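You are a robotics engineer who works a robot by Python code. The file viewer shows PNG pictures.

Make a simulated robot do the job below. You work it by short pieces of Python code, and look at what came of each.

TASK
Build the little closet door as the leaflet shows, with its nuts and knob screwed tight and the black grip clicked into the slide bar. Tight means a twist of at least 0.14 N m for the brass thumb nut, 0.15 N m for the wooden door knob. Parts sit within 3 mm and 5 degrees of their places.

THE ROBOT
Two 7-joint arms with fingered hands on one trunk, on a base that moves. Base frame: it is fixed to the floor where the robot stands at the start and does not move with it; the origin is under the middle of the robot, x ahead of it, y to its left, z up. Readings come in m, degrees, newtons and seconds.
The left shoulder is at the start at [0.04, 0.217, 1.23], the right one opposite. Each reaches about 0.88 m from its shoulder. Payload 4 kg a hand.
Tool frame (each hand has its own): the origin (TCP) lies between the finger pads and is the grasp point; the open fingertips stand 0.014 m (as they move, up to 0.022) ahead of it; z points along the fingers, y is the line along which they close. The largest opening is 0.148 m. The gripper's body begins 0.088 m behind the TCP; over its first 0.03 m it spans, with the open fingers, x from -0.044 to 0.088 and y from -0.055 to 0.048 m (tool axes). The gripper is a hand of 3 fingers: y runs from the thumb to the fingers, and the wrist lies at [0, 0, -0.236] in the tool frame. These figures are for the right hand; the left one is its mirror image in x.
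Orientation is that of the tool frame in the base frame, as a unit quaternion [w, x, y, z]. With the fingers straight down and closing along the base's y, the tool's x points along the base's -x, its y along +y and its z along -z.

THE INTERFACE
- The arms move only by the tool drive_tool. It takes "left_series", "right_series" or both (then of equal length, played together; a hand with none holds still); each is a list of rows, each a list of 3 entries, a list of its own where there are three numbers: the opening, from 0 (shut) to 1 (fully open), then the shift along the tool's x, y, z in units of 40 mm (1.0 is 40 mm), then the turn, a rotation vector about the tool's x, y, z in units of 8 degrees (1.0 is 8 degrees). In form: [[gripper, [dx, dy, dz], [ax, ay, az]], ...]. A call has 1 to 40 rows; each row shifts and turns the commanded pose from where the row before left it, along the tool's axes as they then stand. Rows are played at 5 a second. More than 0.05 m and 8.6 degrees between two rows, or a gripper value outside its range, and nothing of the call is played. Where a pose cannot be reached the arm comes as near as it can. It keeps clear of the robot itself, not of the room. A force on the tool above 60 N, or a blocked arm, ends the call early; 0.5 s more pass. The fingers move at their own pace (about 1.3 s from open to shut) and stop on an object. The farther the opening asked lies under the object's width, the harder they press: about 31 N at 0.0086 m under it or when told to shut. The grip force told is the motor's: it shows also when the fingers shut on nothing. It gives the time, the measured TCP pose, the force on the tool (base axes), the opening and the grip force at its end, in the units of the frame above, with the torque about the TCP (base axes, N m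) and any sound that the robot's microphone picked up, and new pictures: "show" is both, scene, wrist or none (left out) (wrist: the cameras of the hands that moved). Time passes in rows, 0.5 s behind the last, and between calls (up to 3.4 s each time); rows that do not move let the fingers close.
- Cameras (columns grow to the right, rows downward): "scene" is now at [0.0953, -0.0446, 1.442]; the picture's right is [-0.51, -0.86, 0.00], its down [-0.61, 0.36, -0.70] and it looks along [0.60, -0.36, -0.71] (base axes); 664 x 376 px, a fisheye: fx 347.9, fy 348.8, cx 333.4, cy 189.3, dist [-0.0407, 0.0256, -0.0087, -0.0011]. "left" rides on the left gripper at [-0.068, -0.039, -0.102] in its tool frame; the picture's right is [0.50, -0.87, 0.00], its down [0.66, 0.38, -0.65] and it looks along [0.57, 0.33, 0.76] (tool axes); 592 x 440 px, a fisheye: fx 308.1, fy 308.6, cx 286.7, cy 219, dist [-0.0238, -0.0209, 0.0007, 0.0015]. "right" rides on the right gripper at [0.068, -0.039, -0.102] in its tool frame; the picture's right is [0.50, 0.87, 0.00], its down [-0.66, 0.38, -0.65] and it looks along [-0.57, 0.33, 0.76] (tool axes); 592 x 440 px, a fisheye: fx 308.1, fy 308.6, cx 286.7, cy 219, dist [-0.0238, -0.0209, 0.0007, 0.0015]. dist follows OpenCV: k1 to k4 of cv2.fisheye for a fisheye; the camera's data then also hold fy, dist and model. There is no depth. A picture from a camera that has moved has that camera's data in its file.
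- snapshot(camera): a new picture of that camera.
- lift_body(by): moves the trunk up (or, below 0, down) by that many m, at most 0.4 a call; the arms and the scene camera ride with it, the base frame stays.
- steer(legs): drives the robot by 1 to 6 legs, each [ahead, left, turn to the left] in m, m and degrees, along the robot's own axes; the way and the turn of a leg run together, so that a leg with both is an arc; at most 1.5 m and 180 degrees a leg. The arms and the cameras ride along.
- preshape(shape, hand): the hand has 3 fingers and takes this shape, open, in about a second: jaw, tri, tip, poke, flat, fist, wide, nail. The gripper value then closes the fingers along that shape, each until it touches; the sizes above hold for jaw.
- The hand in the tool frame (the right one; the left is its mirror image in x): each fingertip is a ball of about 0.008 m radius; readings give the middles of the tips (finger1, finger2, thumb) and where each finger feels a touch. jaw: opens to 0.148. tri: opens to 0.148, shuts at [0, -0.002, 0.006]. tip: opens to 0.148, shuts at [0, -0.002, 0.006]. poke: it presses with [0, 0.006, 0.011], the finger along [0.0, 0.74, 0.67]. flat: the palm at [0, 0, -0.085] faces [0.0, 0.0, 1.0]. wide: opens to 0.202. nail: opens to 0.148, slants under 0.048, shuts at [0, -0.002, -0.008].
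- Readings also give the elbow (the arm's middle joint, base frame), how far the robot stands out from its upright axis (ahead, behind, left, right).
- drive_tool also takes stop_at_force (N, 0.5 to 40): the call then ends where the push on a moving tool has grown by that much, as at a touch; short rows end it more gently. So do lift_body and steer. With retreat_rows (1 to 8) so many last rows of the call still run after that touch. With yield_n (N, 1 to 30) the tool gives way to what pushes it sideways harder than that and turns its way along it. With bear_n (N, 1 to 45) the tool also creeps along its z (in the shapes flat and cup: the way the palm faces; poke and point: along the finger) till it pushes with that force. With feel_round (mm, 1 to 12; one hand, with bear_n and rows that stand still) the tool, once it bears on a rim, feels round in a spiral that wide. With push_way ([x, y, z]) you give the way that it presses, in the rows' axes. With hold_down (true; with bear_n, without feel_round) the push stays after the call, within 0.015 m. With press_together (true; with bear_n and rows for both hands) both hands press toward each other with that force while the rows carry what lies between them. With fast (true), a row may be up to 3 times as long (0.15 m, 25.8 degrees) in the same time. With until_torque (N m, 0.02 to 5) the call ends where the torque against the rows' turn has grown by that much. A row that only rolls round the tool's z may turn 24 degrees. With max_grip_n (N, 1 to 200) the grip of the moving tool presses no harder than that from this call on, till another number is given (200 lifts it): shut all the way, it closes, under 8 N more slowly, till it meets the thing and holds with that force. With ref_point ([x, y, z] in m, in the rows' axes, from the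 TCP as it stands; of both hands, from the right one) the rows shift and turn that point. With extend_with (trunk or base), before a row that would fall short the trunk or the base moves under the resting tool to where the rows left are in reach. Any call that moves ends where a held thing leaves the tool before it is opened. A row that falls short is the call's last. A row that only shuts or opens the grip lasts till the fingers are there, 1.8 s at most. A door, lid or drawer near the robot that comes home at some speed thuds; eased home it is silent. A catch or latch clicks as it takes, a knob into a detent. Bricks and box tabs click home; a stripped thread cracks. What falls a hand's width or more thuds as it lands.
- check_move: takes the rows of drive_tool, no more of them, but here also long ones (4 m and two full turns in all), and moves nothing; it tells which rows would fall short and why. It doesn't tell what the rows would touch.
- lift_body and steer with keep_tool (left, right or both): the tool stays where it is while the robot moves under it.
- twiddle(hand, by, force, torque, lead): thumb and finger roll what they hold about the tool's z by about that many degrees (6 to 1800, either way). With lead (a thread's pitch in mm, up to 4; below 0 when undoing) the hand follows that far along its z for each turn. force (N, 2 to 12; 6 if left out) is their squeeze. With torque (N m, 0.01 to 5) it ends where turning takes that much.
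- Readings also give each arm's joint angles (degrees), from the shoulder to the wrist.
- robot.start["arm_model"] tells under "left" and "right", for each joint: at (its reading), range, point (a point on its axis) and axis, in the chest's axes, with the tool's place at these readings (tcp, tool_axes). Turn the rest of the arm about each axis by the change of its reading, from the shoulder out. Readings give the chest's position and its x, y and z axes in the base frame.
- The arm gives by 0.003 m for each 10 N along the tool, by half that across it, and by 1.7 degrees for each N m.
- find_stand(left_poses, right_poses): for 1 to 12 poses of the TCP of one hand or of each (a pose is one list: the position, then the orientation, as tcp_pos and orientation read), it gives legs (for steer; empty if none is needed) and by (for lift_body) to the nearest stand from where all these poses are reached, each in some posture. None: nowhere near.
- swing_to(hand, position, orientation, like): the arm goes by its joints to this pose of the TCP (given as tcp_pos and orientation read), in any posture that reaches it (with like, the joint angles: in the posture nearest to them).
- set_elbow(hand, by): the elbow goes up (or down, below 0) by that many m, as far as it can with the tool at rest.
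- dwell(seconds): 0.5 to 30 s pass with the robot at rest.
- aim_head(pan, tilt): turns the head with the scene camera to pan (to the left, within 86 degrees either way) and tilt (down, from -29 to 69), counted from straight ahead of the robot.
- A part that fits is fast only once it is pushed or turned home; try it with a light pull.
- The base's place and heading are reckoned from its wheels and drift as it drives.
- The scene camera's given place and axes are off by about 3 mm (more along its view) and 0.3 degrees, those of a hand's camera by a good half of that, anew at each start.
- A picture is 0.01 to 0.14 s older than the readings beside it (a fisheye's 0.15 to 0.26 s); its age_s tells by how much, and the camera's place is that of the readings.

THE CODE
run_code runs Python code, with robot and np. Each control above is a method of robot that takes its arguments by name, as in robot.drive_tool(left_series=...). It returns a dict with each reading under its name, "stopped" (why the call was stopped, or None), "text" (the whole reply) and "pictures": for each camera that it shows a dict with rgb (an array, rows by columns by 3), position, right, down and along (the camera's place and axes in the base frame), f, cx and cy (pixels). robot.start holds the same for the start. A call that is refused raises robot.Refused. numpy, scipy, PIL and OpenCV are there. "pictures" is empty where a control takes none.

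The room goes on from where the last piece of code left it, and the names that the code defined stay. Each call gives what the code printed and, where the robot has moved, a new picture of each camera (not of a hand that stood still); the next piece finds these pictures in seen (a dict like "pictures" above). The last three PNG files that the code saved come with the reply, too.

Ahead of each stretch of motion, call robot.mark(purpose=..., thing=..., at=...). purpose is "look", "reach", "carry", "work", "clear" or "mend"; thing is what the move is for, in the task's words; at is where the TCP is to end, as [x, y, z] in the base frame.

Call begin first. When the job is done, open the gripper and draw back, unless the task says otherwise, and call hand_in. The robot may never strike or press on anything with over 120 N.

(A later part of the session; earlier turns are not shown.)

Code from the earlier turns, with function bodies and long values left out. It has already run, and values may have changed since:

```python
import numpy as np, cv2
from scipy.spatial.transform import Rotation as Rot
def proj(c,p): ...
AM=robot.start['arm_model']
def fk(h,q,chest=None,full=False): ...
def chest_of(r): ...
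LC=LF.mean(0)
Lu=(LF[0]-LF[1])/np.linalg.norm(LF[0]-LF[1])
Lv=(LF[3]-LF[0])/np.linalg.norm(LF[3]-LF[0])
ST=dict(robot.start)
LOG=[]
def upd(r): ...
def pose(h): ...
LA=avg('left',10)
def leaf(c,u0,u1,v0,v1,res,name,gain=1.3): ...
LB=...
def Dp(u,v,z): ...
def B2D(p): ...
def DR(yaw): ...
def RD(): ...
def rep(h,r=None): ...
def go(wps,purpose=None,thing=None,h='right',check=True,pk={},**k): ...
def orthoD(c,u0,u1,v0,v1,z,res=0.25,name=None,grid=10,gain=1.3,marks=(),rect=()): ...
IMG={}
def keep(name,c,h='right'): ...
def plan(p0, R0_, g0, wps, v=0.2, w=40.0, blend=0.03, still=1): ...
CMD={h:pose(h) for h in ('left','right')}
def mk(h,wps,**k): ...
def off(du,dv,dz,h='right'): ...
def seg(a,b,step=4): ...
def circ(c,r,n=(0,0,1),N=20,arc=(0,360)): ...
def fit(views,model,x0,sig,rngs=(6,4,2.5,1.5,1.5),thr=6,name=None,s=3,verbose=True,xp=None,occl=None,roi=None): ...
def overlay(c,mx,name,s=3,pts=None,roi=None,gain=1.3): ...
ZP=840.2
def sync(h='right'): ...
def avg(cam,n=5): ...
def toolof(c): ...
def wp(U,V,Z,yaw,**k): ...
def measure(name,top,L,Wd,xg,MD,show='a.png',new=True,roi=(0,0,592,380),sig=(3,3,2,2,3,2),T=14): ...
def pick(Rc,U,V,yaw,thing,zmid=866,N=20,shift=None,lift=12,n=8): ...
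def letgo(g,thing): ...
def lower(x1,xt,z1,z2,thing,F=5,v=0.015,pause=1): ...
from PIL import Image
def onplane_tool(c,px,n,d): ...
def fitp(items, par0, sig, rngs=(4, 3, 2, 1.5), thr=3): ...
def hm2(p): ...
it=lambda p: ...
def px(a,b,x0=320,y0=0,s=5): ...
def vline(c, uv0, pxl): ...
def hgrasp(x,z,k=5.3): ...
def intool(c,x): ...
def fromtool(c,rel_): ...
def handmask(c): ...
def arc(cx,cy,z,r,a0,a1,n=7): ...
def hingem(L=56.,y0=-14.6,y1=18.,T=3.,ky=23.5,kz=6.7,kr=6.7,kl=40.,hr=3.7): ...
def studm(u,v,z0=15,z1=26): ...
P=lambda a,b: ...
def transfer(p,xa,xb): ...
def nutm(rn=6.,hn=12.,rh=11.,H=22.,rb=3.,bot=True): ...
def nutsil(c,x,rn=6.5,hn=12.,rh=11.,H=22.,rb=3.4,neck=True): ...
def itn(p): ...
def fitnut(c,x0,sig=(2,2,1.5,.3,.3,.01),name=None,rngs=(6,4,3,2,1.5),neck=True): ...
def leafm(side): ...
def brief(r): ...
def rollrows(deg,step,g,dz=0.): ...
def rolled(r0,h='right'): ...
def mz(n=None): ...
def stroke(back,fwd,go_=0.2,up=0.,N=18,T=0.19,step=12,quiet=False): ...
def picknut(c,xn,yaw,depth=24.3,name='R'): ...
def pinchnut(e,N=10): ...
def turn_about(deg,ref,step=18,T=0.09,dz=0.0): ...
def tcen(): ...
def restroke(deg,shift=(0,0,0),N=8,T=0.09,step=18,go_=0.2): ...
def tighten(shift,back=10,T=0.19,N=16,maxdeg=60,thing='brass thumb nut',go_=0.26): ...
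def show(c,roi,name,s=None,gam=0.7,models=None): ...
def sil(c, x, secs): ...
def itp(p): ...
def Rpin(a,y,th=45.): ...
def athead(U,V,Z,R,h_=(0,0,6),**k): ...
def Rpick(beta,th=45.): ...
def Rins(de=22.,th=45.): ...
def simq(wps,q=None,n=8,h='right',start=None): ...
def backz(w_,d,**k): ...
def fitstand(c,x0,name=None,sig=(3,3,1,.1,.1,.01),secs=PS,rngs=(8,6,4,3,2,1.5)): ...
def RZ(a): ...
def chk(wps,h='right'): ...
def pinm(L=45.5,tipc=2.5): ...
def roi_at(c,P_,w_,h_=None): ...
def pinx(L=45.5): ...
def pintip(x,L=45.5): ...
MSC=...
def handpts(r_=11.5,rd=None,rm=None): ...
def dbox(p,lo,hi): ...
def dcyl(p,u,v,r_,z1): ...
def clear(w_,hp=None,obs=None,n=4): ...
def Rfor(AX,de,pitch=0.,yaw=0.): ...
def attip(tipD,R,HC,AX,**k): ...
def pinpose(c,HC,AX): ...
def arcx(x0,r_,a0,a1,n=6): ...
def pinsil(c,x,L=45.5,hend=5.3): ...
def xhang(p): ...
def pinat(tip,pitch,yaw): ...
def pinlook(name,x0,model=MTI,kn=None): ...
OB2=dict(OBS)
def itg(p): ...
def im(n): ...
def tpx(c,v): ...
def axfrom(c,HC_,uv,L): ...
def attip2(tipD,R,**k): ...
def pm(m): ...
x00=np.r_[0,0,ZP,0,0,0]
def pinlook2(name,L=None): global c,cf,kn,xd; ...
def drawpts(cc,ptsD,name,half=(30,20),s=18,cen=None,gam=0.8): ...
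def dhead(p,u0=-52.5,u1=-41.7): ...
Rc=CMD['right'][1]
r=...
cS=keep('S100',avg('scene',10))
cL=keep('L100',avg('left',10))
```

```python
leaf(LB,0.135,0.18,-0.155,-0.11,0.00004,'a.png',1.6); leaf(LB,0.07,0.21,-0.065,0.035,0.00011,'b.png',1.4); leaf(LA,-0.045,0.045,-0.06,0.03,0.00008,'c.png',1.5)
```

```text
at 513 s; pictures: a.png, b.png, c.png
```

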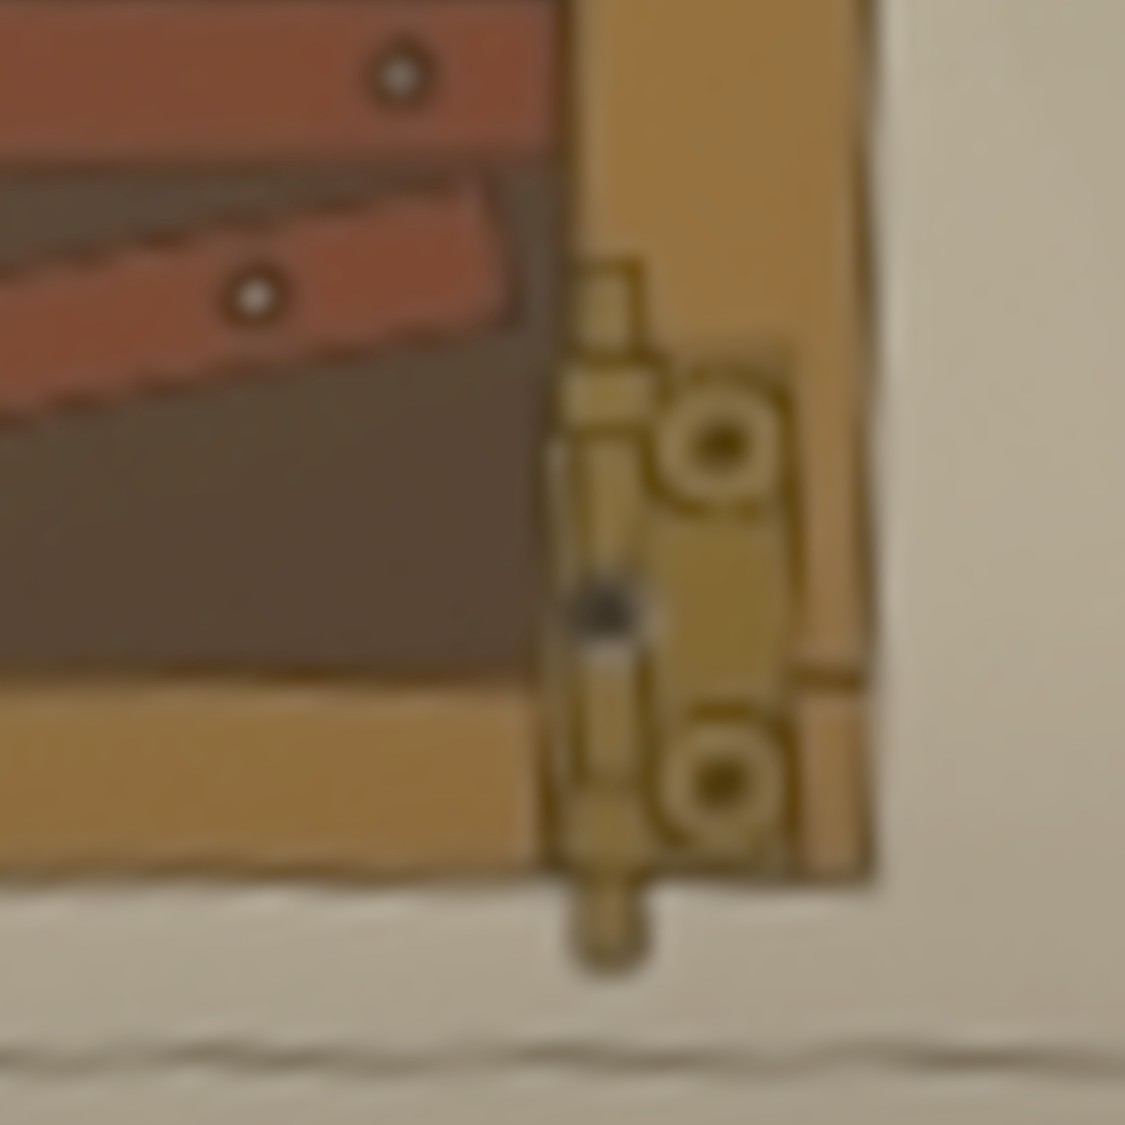

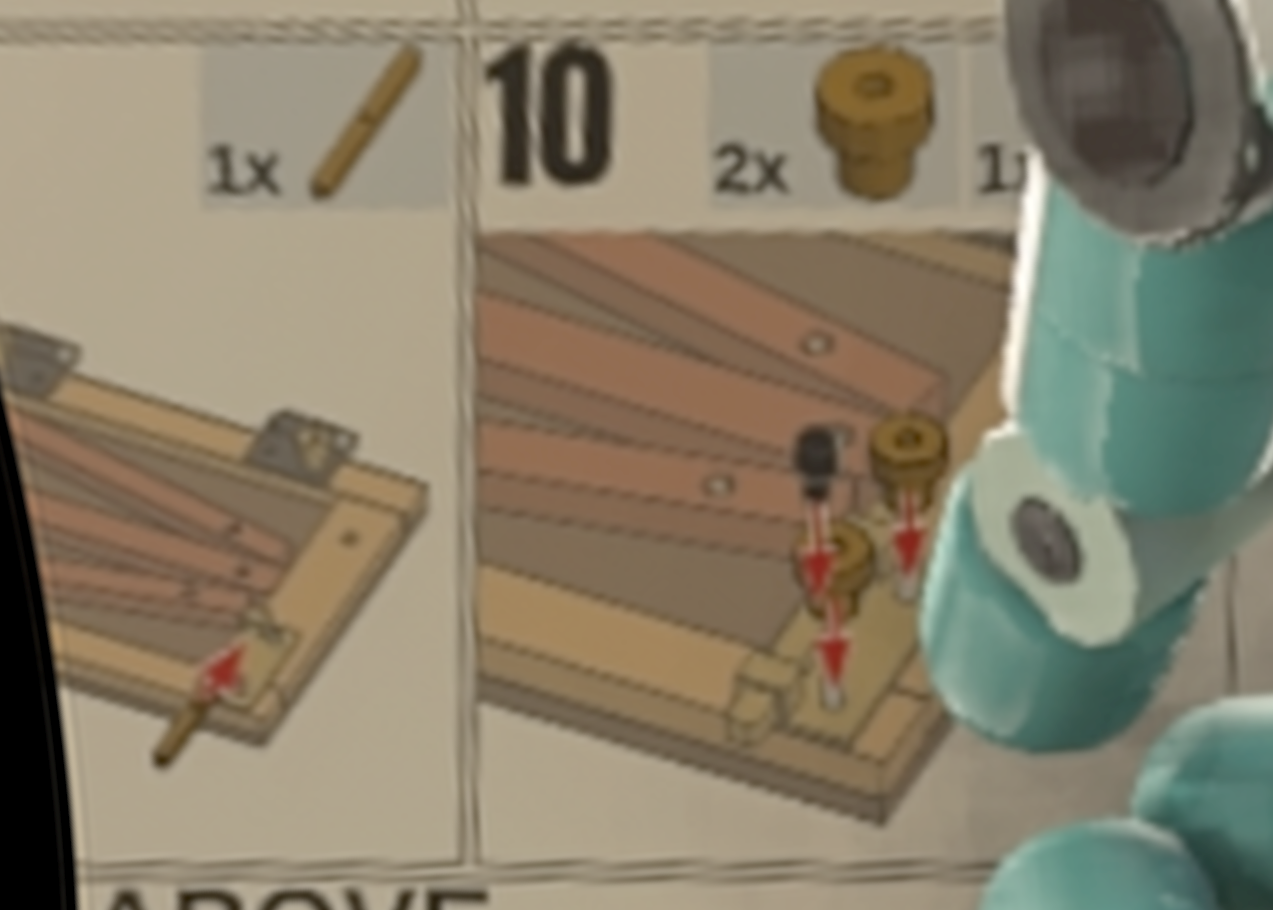

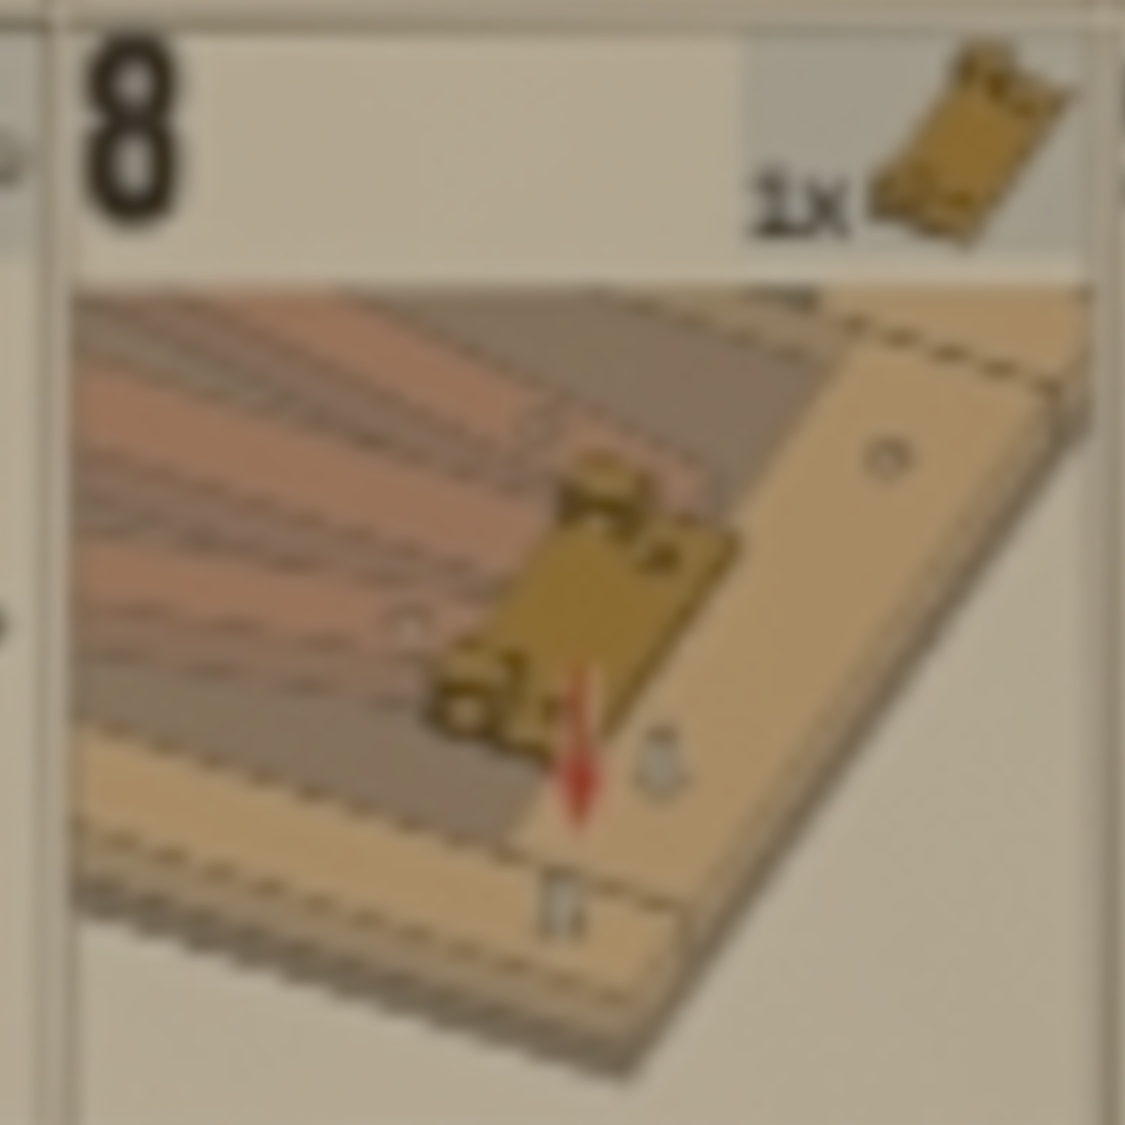

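```python
best=[]
for n in IMG:
    try: cc=im(n)
    except Exception: continue
    out=[]
    for p in ((400,-35,838),(430,-135,838),(312,-100,835)):
        P3=Dp(*p); uv=proj(cc,np.array([P3]))[0]; d=np.linalg.norm(P3-cc['position'])
        vis=(0<uv[0]<cc['rgb'].shape[1]) and (0<uv[1]<cc['rgb'].shape[0]) and ((P3-cc['position'])@cc['along']>0)
        out.append(int(d*1000) if vis else None)
    if any(o and o<330 for o in out): print(n,out,B2D(cc['position']).round())
```

```text
R42 [220, 303, 289] [405. 129. 986.]
R43 [306, 405, 359] [327. 240. 951.]
R44 [304, 405, 358] [325. 244. 935.]
R45 [309, 408, 362] [325. 244. 948.]
R51 [208, None, None] [270.  81. 952.]
R77 [285, 379, 340] [346. 207. 978.]
R78 [228, 327, None] [281. 149. 903.]
R79 [211, 311, None] [294. 141. 887.]
R80 [211, 311, None] [294. 141. 887.]
R81 [224, 321, None] [294. 143. 924.]
R82 [321, 401, 315] [ 182.  133. 1004.]
R91 [150, None, None] [487. -55. 959.]
R92 [132, None, None] [486. -48. 937.]
R93 [132, None, None] [488. -46. 936.]
R94 [166, None, None] [487. -46. 980.]
at 513 s; pictures: none, as the robot has not moved
```

```python
a=orthoD(im('R42'),280,450,-160,30,838,0.3,gain=1.6); b=orthoD(im('R82'),280,450,-160,30,838,0.3,gain=1.6)
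Image.fromarray(np.concatenate([a,b],1)).save('a.png')
a=orthoD(im('R94'),280,450,-160,30,838,0.3,gain=1.6); b=orthoD(im('S100'),280,450,-160,30,838,0.3,gain=1.6)
Image.fromarray(np.concatenate([a,b],1)).save('b.png')
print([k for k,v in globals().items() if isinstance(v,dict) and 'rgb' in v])
show(im('R94'),(400,0,592,220),'c.png',5)
```

```text
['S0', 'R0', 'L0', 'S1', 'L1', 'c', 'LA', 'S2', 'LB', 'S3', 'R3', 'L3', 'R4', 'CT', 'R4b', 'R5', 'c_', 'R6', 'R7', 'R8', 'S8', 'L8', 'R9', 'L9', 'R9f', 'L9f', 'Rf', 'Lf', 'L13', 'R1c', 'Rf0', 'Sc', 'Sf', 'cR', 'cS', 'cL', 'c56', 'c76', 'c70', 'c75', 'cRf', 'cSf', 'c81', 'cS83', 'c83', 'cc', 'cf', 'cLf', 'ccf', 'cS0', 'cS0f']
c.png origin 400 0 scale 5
at 513 s; pictures: a.png, b.png, c.png
```

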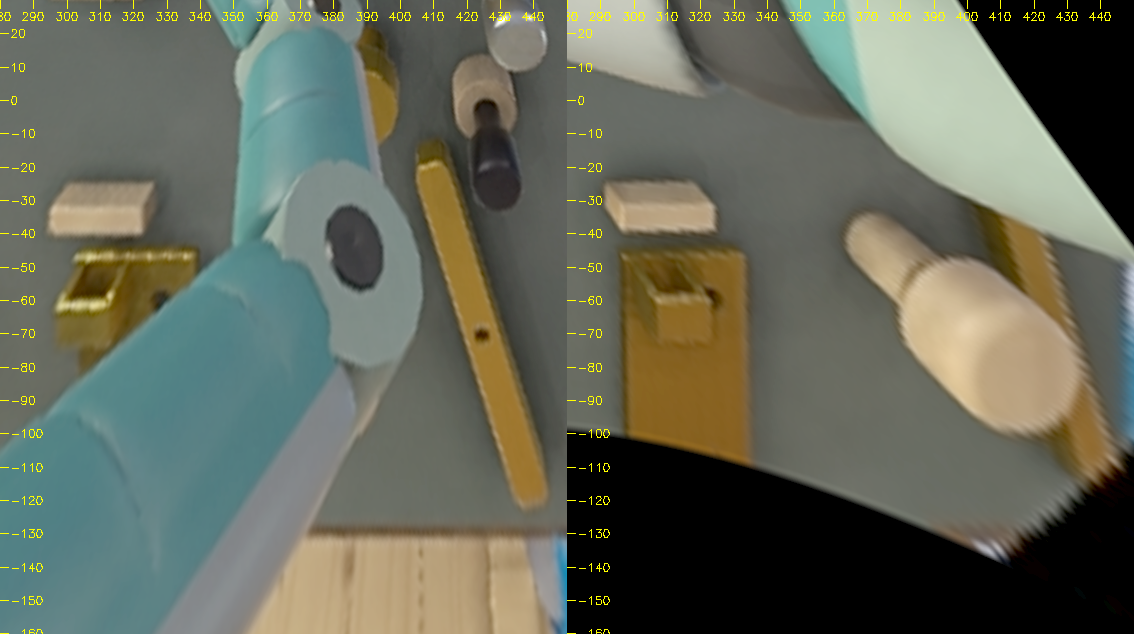

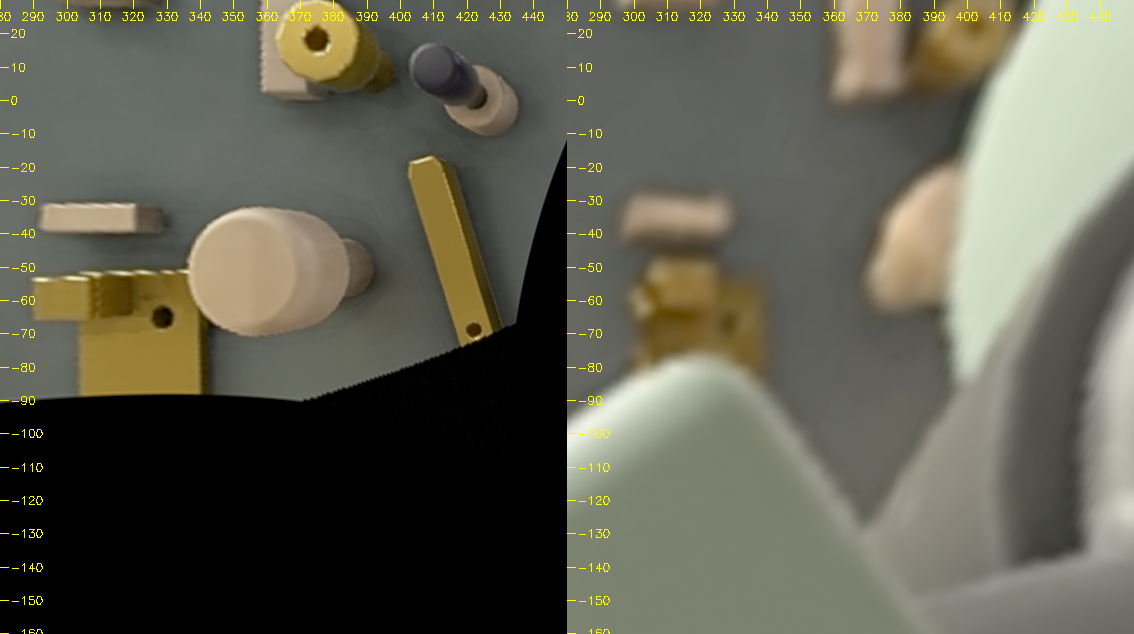

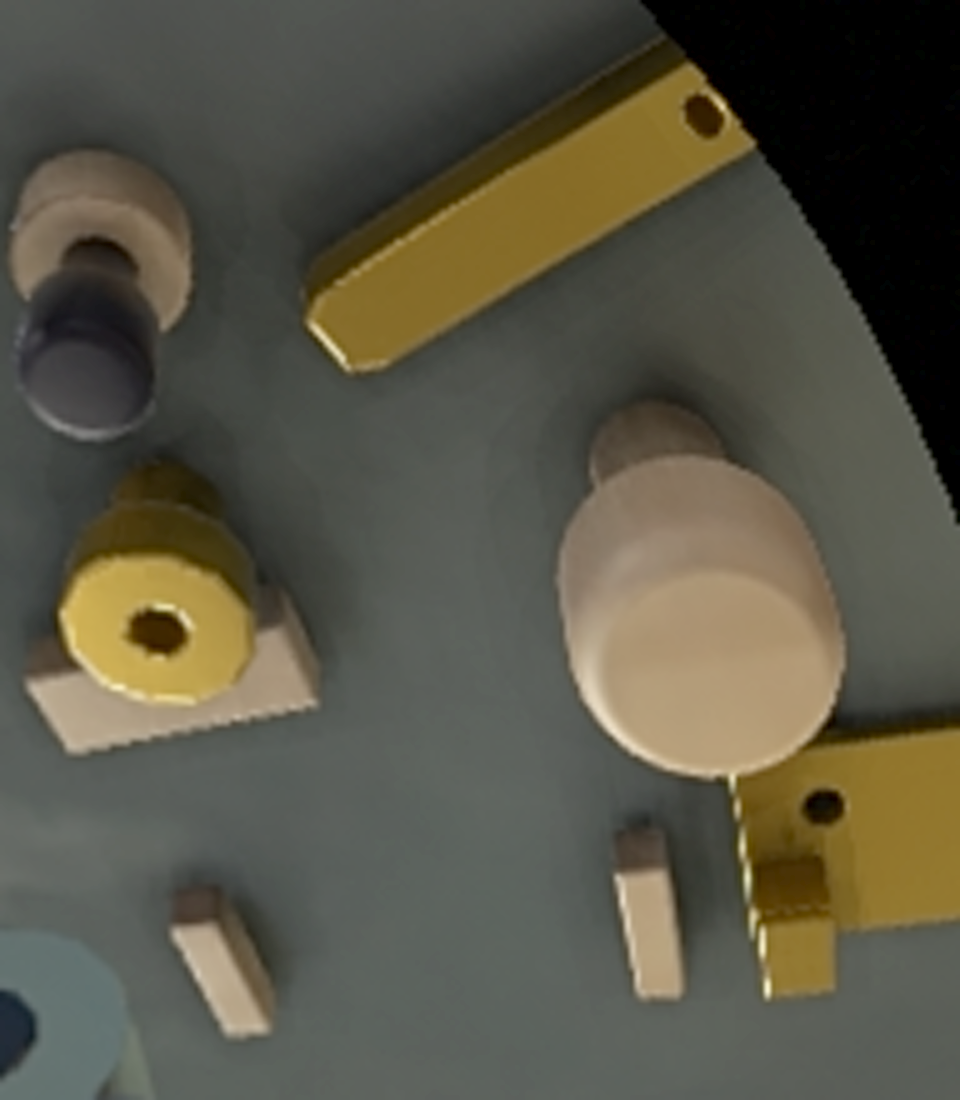

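```python
A_=AM['right']
for i in range(7): print(A_['at'][i],A_['range'][i],np.round(A_['point'][i],3),np.round(A_['axis'][i],2))
print(A_['tcp'])
ch=chest_of(ST); p_,R_,pts=fk('right',ST['right_joint angles'],ch,True); print(np.array([B2D(a) for a in pts]).round())
last=None
for r_ in LOG[::14]:
    if 'right_joint angles' in r_ and 'right_tcp_pos' in r_:
        ch=chest_of(r_); pts=fk('right',r_['right_joint angles'],ch,True)[2]; sh=pts[1]
        rel_=ch[1].T@(np.array(r_['right_tcp_pos'])-sh)*1000; el=ch[1].T@(pts[3]-sh)*1000
        print(round(r_['time']),rel_.round(),np.round(r_['right_joint angles']).astype(int).tolist(),'el',el.round(),'chestz',round(ch[0][2],3))
print([k for k in ST])
```

```text
-9.8 [-66.0, 170.0] [ 0.035 -0.144  0.001] [ 0. -1.  0.]
113.57 [-23.0, 147.0] [ 0.035 -0.214  0.001] [-0.99  0.    0.17]
18.76 [-147.0, 147.0] [ 0.043 -0.314  0.045] [ 0.07 -0.92  0.4 ]
117.7 [2.0, 144.0] [ 0.089 -0.544  0.15 ] [-0.17  0.38  0.91]
-98.49 [-164.0, 164.0] [ 0.179 -0.519  0.157] [ 0.84  0.54 -0.07]
103.83 [-164.0, 164.0] [ 0.338 -0.417  0.144] [ 0.    0.86 -0.5 ]
90.23 [-172.0, 172.0] [ 0.338 -0.417  0.089] [ 0.01 -0.   -1.  ]
[0.3395, -0.4177, -0.0917]
[[ 144. -346. 1230.]
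 [ 201. -306. 1230.]
 [ 240. -205. 1215.]
 [ 307.   38. 1160.]
 [ 266.  103. 1105.]
 [ 144.  186.  988.]
 [  98.  173.  960.]]
5 [ 308. -208.  -94.] [-9, 114, 18, 118, -98, 104, 90] el [  53. -331.  149.] chestz 1.226
35 [ 575. -156. -382.] [79, 37, -98, 52, -113, 86, 26] el [ 304. -194.  -62.] chestz 1.23
66 [ 452. -392. -341.] [80, 64, -97, 54, -111, 89, -1] el [ 187. -314.  -34.] chestz 1.23
94 [ 276. -255. -374.] [57, 87, -84, 117, -127, 79, 136] el [  42. -363.  -22.] chestz 1.232
121 [ 391. -402. -374.] [37, 66, -34, 67, -143, 106, 173] el [ 117. -329. -113.] chestz 1.234
159 [ 519.  -60. -386.] [72, 40, -87, 79, -130, 94, 47] el [ 286. -210.  -89.] chestz 1.233
186 [ 277. -204. -373.] [45, 82, -70, 124, -135, 87, 142] el [  61. -359.  -45.] chestz 1.234
220 [ 534.   -8. -373.] [75, 31, -88, 74, -132, 100, -131] el [ 317. -163.  -84.] chestz 1.231
251 [ 586. -236. -374.] [75, 34, -82, 29, -124, 94, -144] el [ 310. -179.  -78.] chestz 1.232
356 [ 515.   21. -348.] [76, 33, -87, 84, -133, 101, 105] el [ 315. -172.  -75.] chestz 1.23
400 [ 393. -161. -350.] [82, 65, -101, 108, -125, 88, -136] el [ 178. -319.  -29.] chestz 1.232
444 [ 393. -161. -348.] [70, 65, -85, 107, -131, 97, -6] el [ 170. -320.  -57.] chestz 1.228
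478 [ 398. -199. -363.] [75, 70, -122, 68, -24, 74, 141] el [ 139. -335.  -51.] chestz 1.228
513 [ 504.  -44. -361.] [75, 55, -116, 74, -15, 50, 152] el [ 221. -284.  -70.] chestz 1.229
['stopped', 'text', 'time', 'left_tcp_pos', 'left_orientation', 'left_ft_force', 'left_torque', 'left_finger_gap', 'left_grasp_force', 'left_shape', 'left_fingertips', 'left_joint angles', 'left_elbow', 'right_tcp_pos', 'right_orientation', 'right_ft_force', 'right_torque', 'right_finger_gap', 'right_grasp_force', 'right_shape', 'right_fingertips', 'right_joint angles', 'right_elbow', 'trunk travel left (down, up)', 'robot x, y, heading', 'stands out', 'chest position', 'chest axes', 'head pan, tilt', 'pictures', 'arm_model', "left joints allow a turn about the tool's z of", "right joints allow a turn about the tool's z of", 'left_mean force', 'right_mean force', 'right_touch', 'stopped in row 11 (right hand)', 'stopped in row 5 (right hand)', 'stopped in row 12 (right hand)', 'stopped in row 4 (right hand)', 'stopped in row 10 (right hand)', 'stopped in row 15 (right hand)', 'stopped in row 8 (right hand)', 'stopped in row 6 (right hand)', 'stopped in row 9 (right hand)', 'stopped in row 3 (right hand)', 'stopped in row 14 (right hand)', 'fingers rolled', 'strokes', 'stopped in row 23 (right hand)', 'stopped in row 7 (right hand)']
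at 513 s; pictures: none, as the robot has not moved
```

```python
def tile(ims,name,ax=1):
    h=max(i.shape[0] for i in ims) ; w=max(i.shape[1] for i in ims)
    Image.fromarray(np.concatenate([np.pad(i,((0,h-i.shape[0] if ax==1 else 0),(0,w-i.shape[1] if ax==0 else 0),(0,0))) for i in ims],ax)).save(name)
cc=im('R42')
tile([orthoD(cc,395,430,-45,-5,841,0.06,grid=5,gain=1.6),orthoD(cc,420,455,-135,-95,841,0.06,grid=5,gain=1.6)],'a.png')
ims=[]
for n in ('R77','R43','R45'):
    ims.append(orthoD(im(n),385,465,-150,0,841,0.2,gain=1.6))
tile(ims,'b.png')
for n in ['S0','R0','S1','S2','S3','R3','R4','R5','R6','R7','R8','S8','R9','c70','c75','c76']:
    cc=globals()[n]; P3=Dp(438,-120,838); uv=proj(cc,np.array([P3]))[0]; print(n,uv.round(),int(np.linalg.norm(P3-cc['position'])*1000))
```

```text
S0 [452. 233.] 804
R0 [225.  33.] 405
S1 [452. 233.] 804
S2 [452. 232.] 803
S3 [506. 266.] 755
R3 [ 340. -127.] 458
R4 [672.  85.] 573
R5 [692.  98.] 564
R6 [692.  98.] 564
R7 [692.  99.] 565
R8 [627. -54.] 450
S8 [506. 267.] 757
R9 [642. -38.] 447
c70 [  7. 260.] 463
c75 [498. 330.] 477
c76 [545. 295.] 462
at 513 s; pictures: a.png, b.png
```

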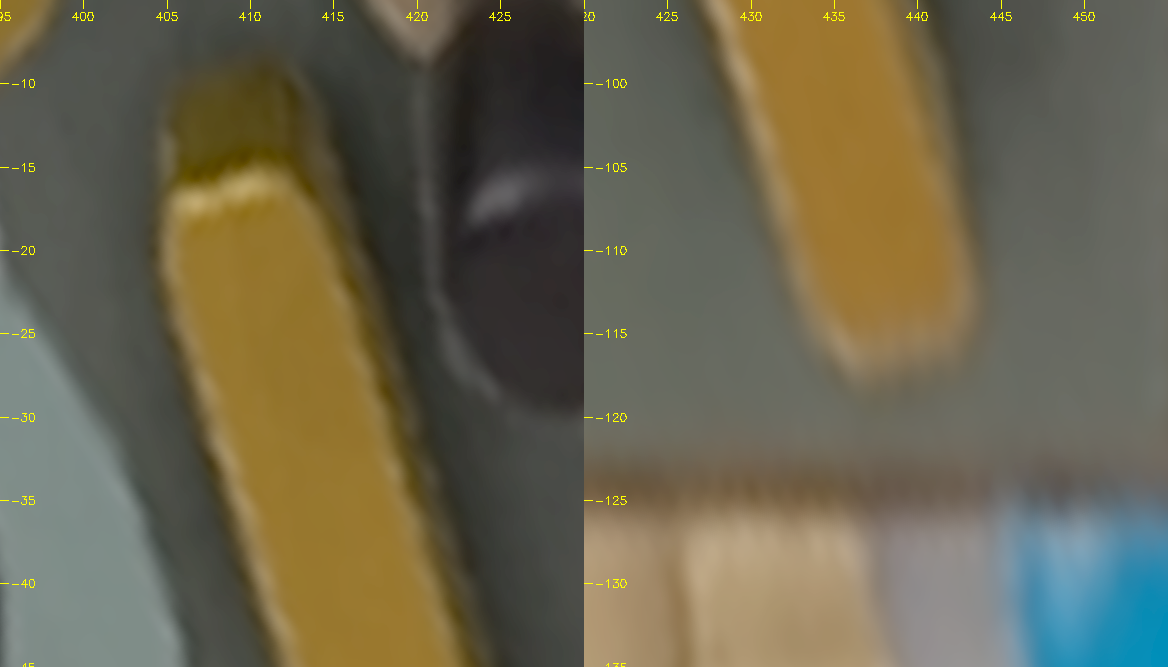

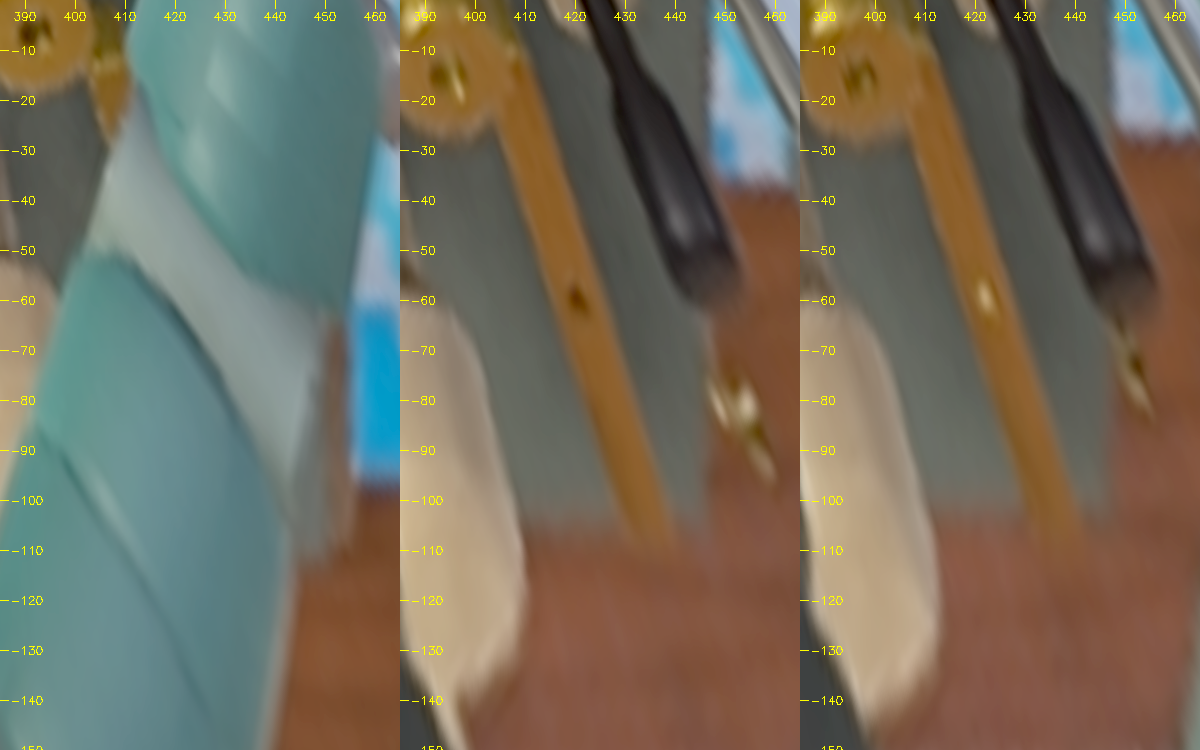

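```python
def PQ(U,V,Z,yaw):
    q=Rot.from_matrix(DR(yaw)).as_quat(); return [float(a) for a in np.r_[Dp(U,V,Z),q[3],q[:3]]]
poses=[PQ(322,-90,832,0),PQ(150,-80,856,0),PQ(432,-100,832,16),PQ(141,-215,860,0),PQ(141,-215,900,0),PQ(399,76,855,270),PQ(157,-105,880,180),PQ(157,-105,880,90),PQ(157,-105,880,270),PQ(0,-105,885,270),PQ(0,-105,885,90),PQ(170,173,832,0)]
for ps in (poses,poses[:11],poses[:5]):
    r=robot.find_stand(right_poses=ps); print(r['text'] if isinstance(r,dict) else r)
pl,Rl_=pose('left'); print(B2D(pl),RD().T@Rl_,ST['left_joint angles'],B2D(np.array(ST['left_elbow'])),ST['robot x, y, heading'], B2D(LC))
```

```text
legs: [[-0.075, -0.075, 0.0]]
by: 0.1
legs: [[-0.075, -0.075, 0.0]]
by: 0.1
legs: [[-0.15, 0.0, 0.0]]
by: 0.0
[-348.7634 -148.1748 1078.6   ] [[ 0.4158  0.7451  0.5215]
 [ 0.7587 -0.6004  0.2529]
 [ 0.5015  0.2905 -0.8149]] [103.2, 48.4, -102.3, 98.3, -73.8, 77.0, 40.2] [-503.8355 -485.8575 1284.2   ] [0.1249, -0.0428, 19.2] [-464.8496  226.9697  953.4126]
at 513 s; pictures: scene
```

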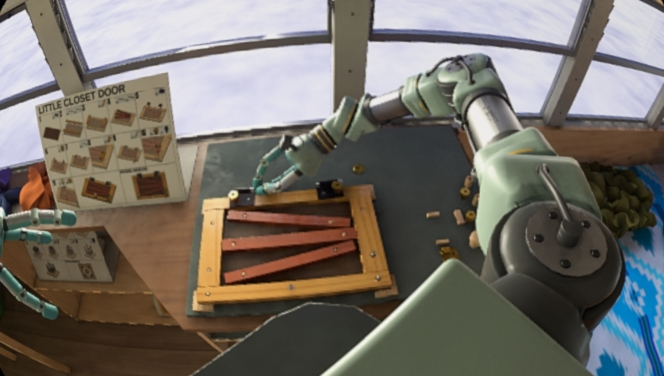

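```python
sync('right'); p,Rc=CMD['right']
Rm=Rot.from_matrix([Rc,DR(35)]); from scipy.spatial.transform import Slerp
sl=Slerp([0,1],Rm)
ws=[dict(p=off(9,0,5),R=Rc,v=0.06),dict(p=Dp(-25,120,915),R=sl(0.15).as_matrix(),g=1.0),wp(58,-2,915,35)]
seq=plan(p,Rc,0,ws,v=0.2,w=40,blend=0.02)
for p_,R_,g_ in seq[::2]: print(B2D(p_).round(),g_,clear(dict(p=p_,R=R_),handpts(9 if g_==0 else 82,rd=None if g_==0 else 75,rm=None if g_==0 else 60),OB2,1))
print(robot.check_move(right_series=mk('right',ws,v=0.2,w=40,blend=0.02))['text'])
```

```text
[-47. 131. 870.] 0 [('f20/door', 4.9)]
[-30. 123. 902.] 1.0 [('f20/mat', -3.5)]
[-17. 108. 915.] 1.0 [('f20/mat', 17.5)]
[ -5.  91. 915.] 1.0 [('f20/mat', 27.7)]
[  7.  73. 915.] 1.0 [('f20/door', 25.3)]
[ 19.  55. 915.] 1.0 [('f20/door', 25.4)]
[ 31.  38. 915.] 1.0 [('th0/door', 30.4)]
[ 43.  20. 915.] 1.0 [('th0/door', 35.3)]
[ 55.   2. 915.] 1.0 [('th0/door', 43.0)]
[ 58.  -2. 915.] 1.0 [('f10/door', 45.3)]
every row is in reach
right fingertips at the last pose, as now bent (base frame): [[0.562, -0.174, 0.909], [0.572, -0.17, 0.909], [0.57, -0.182, 0.909]]
at 513 s; pictures: scene
```

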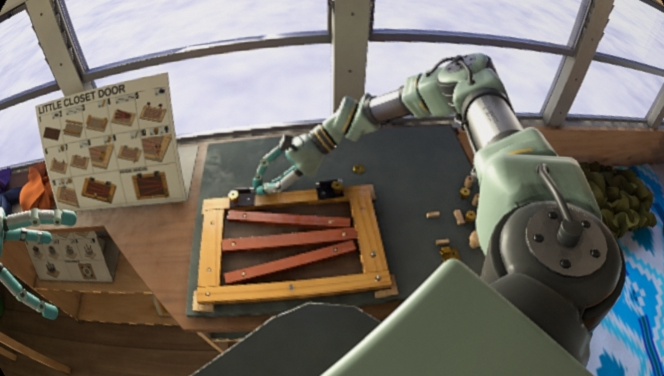

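```python
ws=[dict(p=off(9,0,5),R=Rc,v=0.06),dict(p=Dp(-25,120,918),R=sl(0.15).as_matrix()),wp(58,-2,918,35,g=0.6)]
r=go(ws,'clear','hinge pin',pk=dict(v=0.2,w=40,blend=0.02,still=0))
c=keep('R101',avg('right',4))
robot.mark(purpose='reach',thing='latch plate',at=[float(x) for x in Dp(322,-90,988)])
r=upd(robot.lift_body(by=0.07)); print(r['stopped'])
r=upd(robot.steer(legs=[[0,0,-35]])); print(r['stopped'],r['robot x, y, heading'])
sync('right'); sync('left'); rep('right',r)
```

```text
right t=518.2 D=[ 59.1  -1.5 915.8] yaw=34.93 lean=[0.05 0.15] gap=88.7 gf=0.1 Fuvz=[-0.  -0.3  1.1] Muvz=[-0.02  0.03 -0.01] q=[103, 56, -124, 129, -122, 80, 140] elz=1.27
   tips [[46.5, 25.9, 6.8], [-45.4, 26.3, 6.1], [-0.2, -51.6, 6.0]]
None
None [0.1271, -0.0435, -14.1]
right t=522.0 D=[311.7 -82.8 987.9] yaw=1.22 lean=[0.11 0.02] gap=88.7 gf=0.1 Fuvz=[-0.  -0.2  0.9] Muvz=[0.   0.02 0.  ] q=[103, 56, -124, 129, -122, 80, 140] elz=1.34
   tips [[46.5, 25.9, 6.8], [-45.4, 26.3, 6.1], [-0.2, -51.6, 6.0]]
at 522 s; pictures: scene, right, left
```

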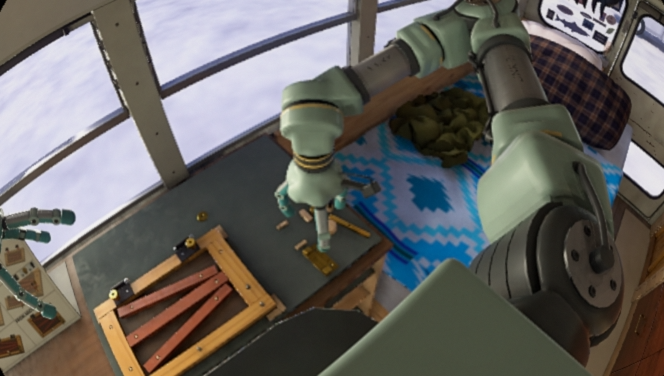

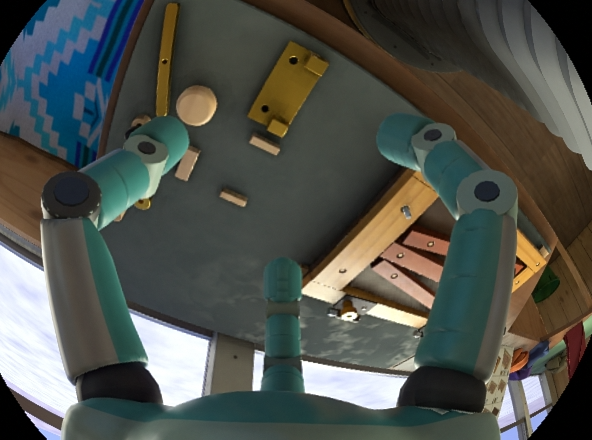

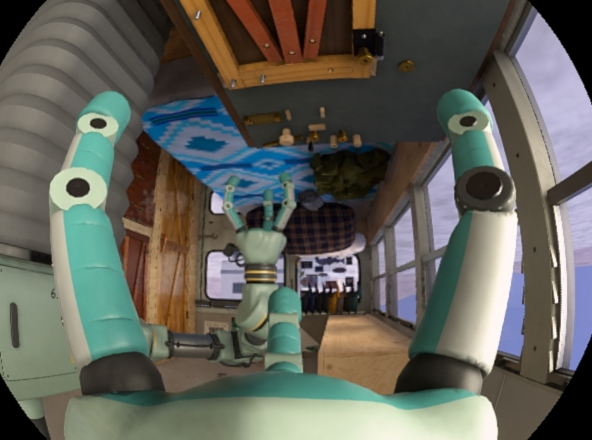

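```python
cR=keep('R102',avg('right',10)); cS=keep('S102',avg('scene',10)); cL=keep('L102',avg('left',10))
MRS=[seg((180,-110,14),(180,110,14),4),seg((135,-80,14),(135,85,14),4),circ((157.5,55,14),2.6),circ((110,0,14),2.6),circ((88.3,32.8,14),2.6),circ((88.3,-32.8,14),2.6),seg((137,90,14),(178,90,14),3),seg((135,120,14),(178,120,14),3)]
overlay(cR,[(MRS,x00)],'a.png'); overlay(cS,[(MSC,x00)],'b.png'); overlay(cL,[(MSC,x00)],'c.png')
```

```text
at 522 s; pictures: a.png, b.png, c.png
```

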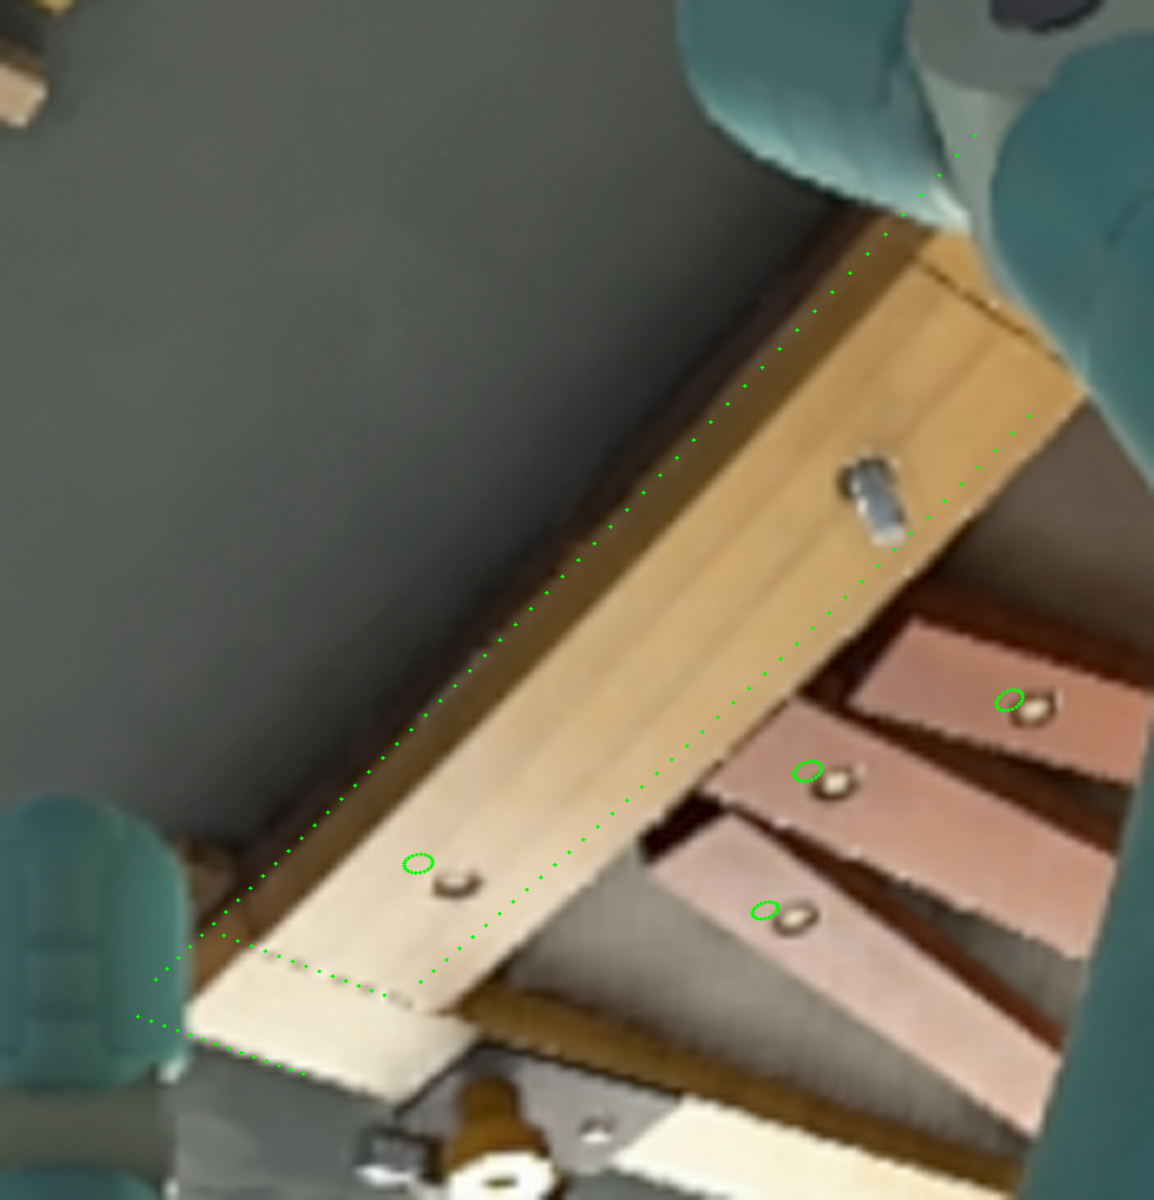

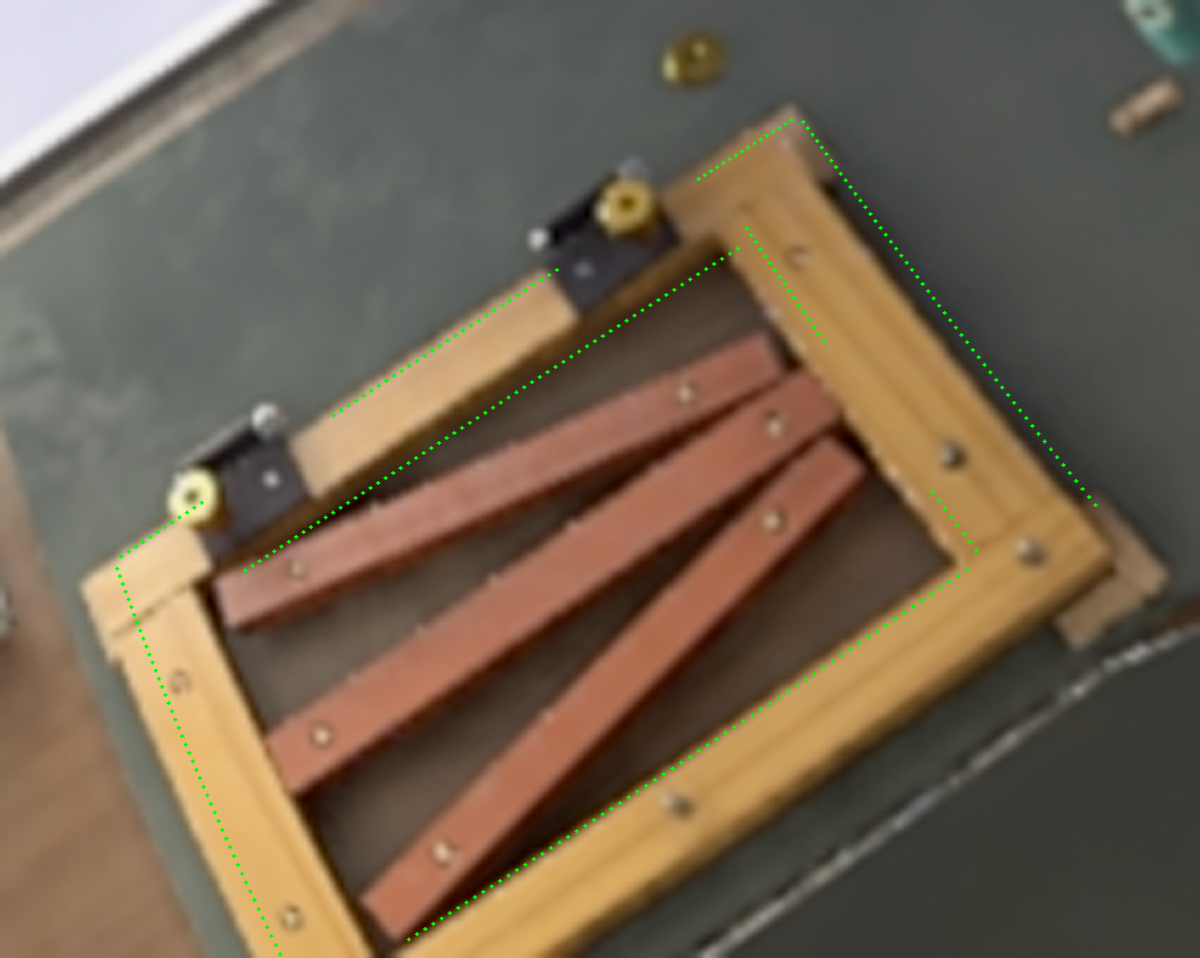

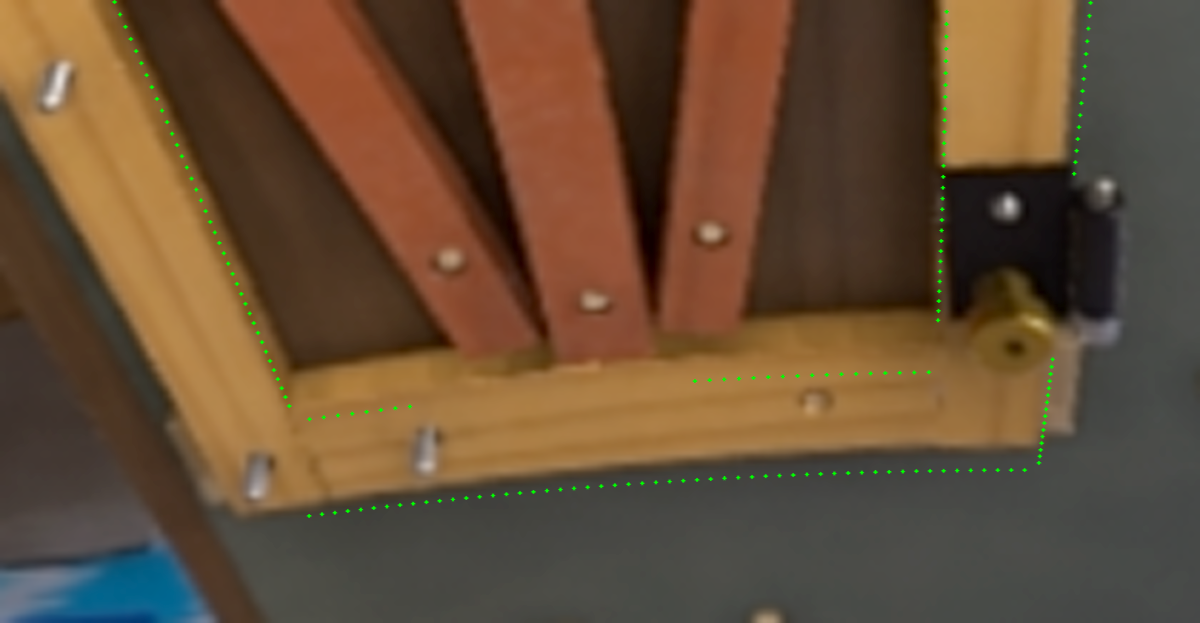

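```python
x0_=np.r_[-12,-1,ZP,0,0,1.3]
MSC2=[e for e in MSC]
xs=fit(cS,MSC2,x0_+[0,0,4,0,0,0],[6,6,4,.3,.3,1.5],rngs=(5,4,3,2,1.5,1.5),name='b.png')
xr=fit(cR,MRS[:-2]+[seg((140,120,14),(178,120,14),3)],np.r_[xs[:2],ZP,0,0,xs[5]],[5,5,2,.3,.3,1],rngs=(5,4,3,2,1.5,1.5),name='a.png')
MLS=[seg((180,-110,14),(180,110,14),4),seg((-10,-120,14),(170,-120,14),4),seg((0,-90,14),(130,-90,14),4),seg((10,120,14),(62,120,14),3),seg((145,120,14),(178,120,14),3),circ((157.5,55,14),2.6),circ((110,0,14),2.6),circ((88.3,32.8,14),2.6),circ((88.3,-32.8,14),2.6)]
xl=fit(cL,MLS,np.r_[xs[:2],ZP,0,0,xs[5]],[5,5,2,.3,.3,1],rngs=(5,4,3,2,1.5,1.5),name='c.png')
```

```text
fit [ -9.77  -1.73 846.19   0.17   0.17   1.22] sd [0.17 0.42 0.7  0.14 0.2  0.13] n 274 med 0.12
fit [-12.15   3.76 836.06  -0.22   0.02   1.33] sd [0.75 0.76 0.67 0.25 0.2  0.22] n 181 med 0.25
fit [-10.43  -4.34 839.77  -0.03  -0.42   1.51] sd [0.44 0.21 0.41 0.16 0.15 0.13] n 228 med 0.11
at 522 s; pictures: b.png, a.png, c.png
```

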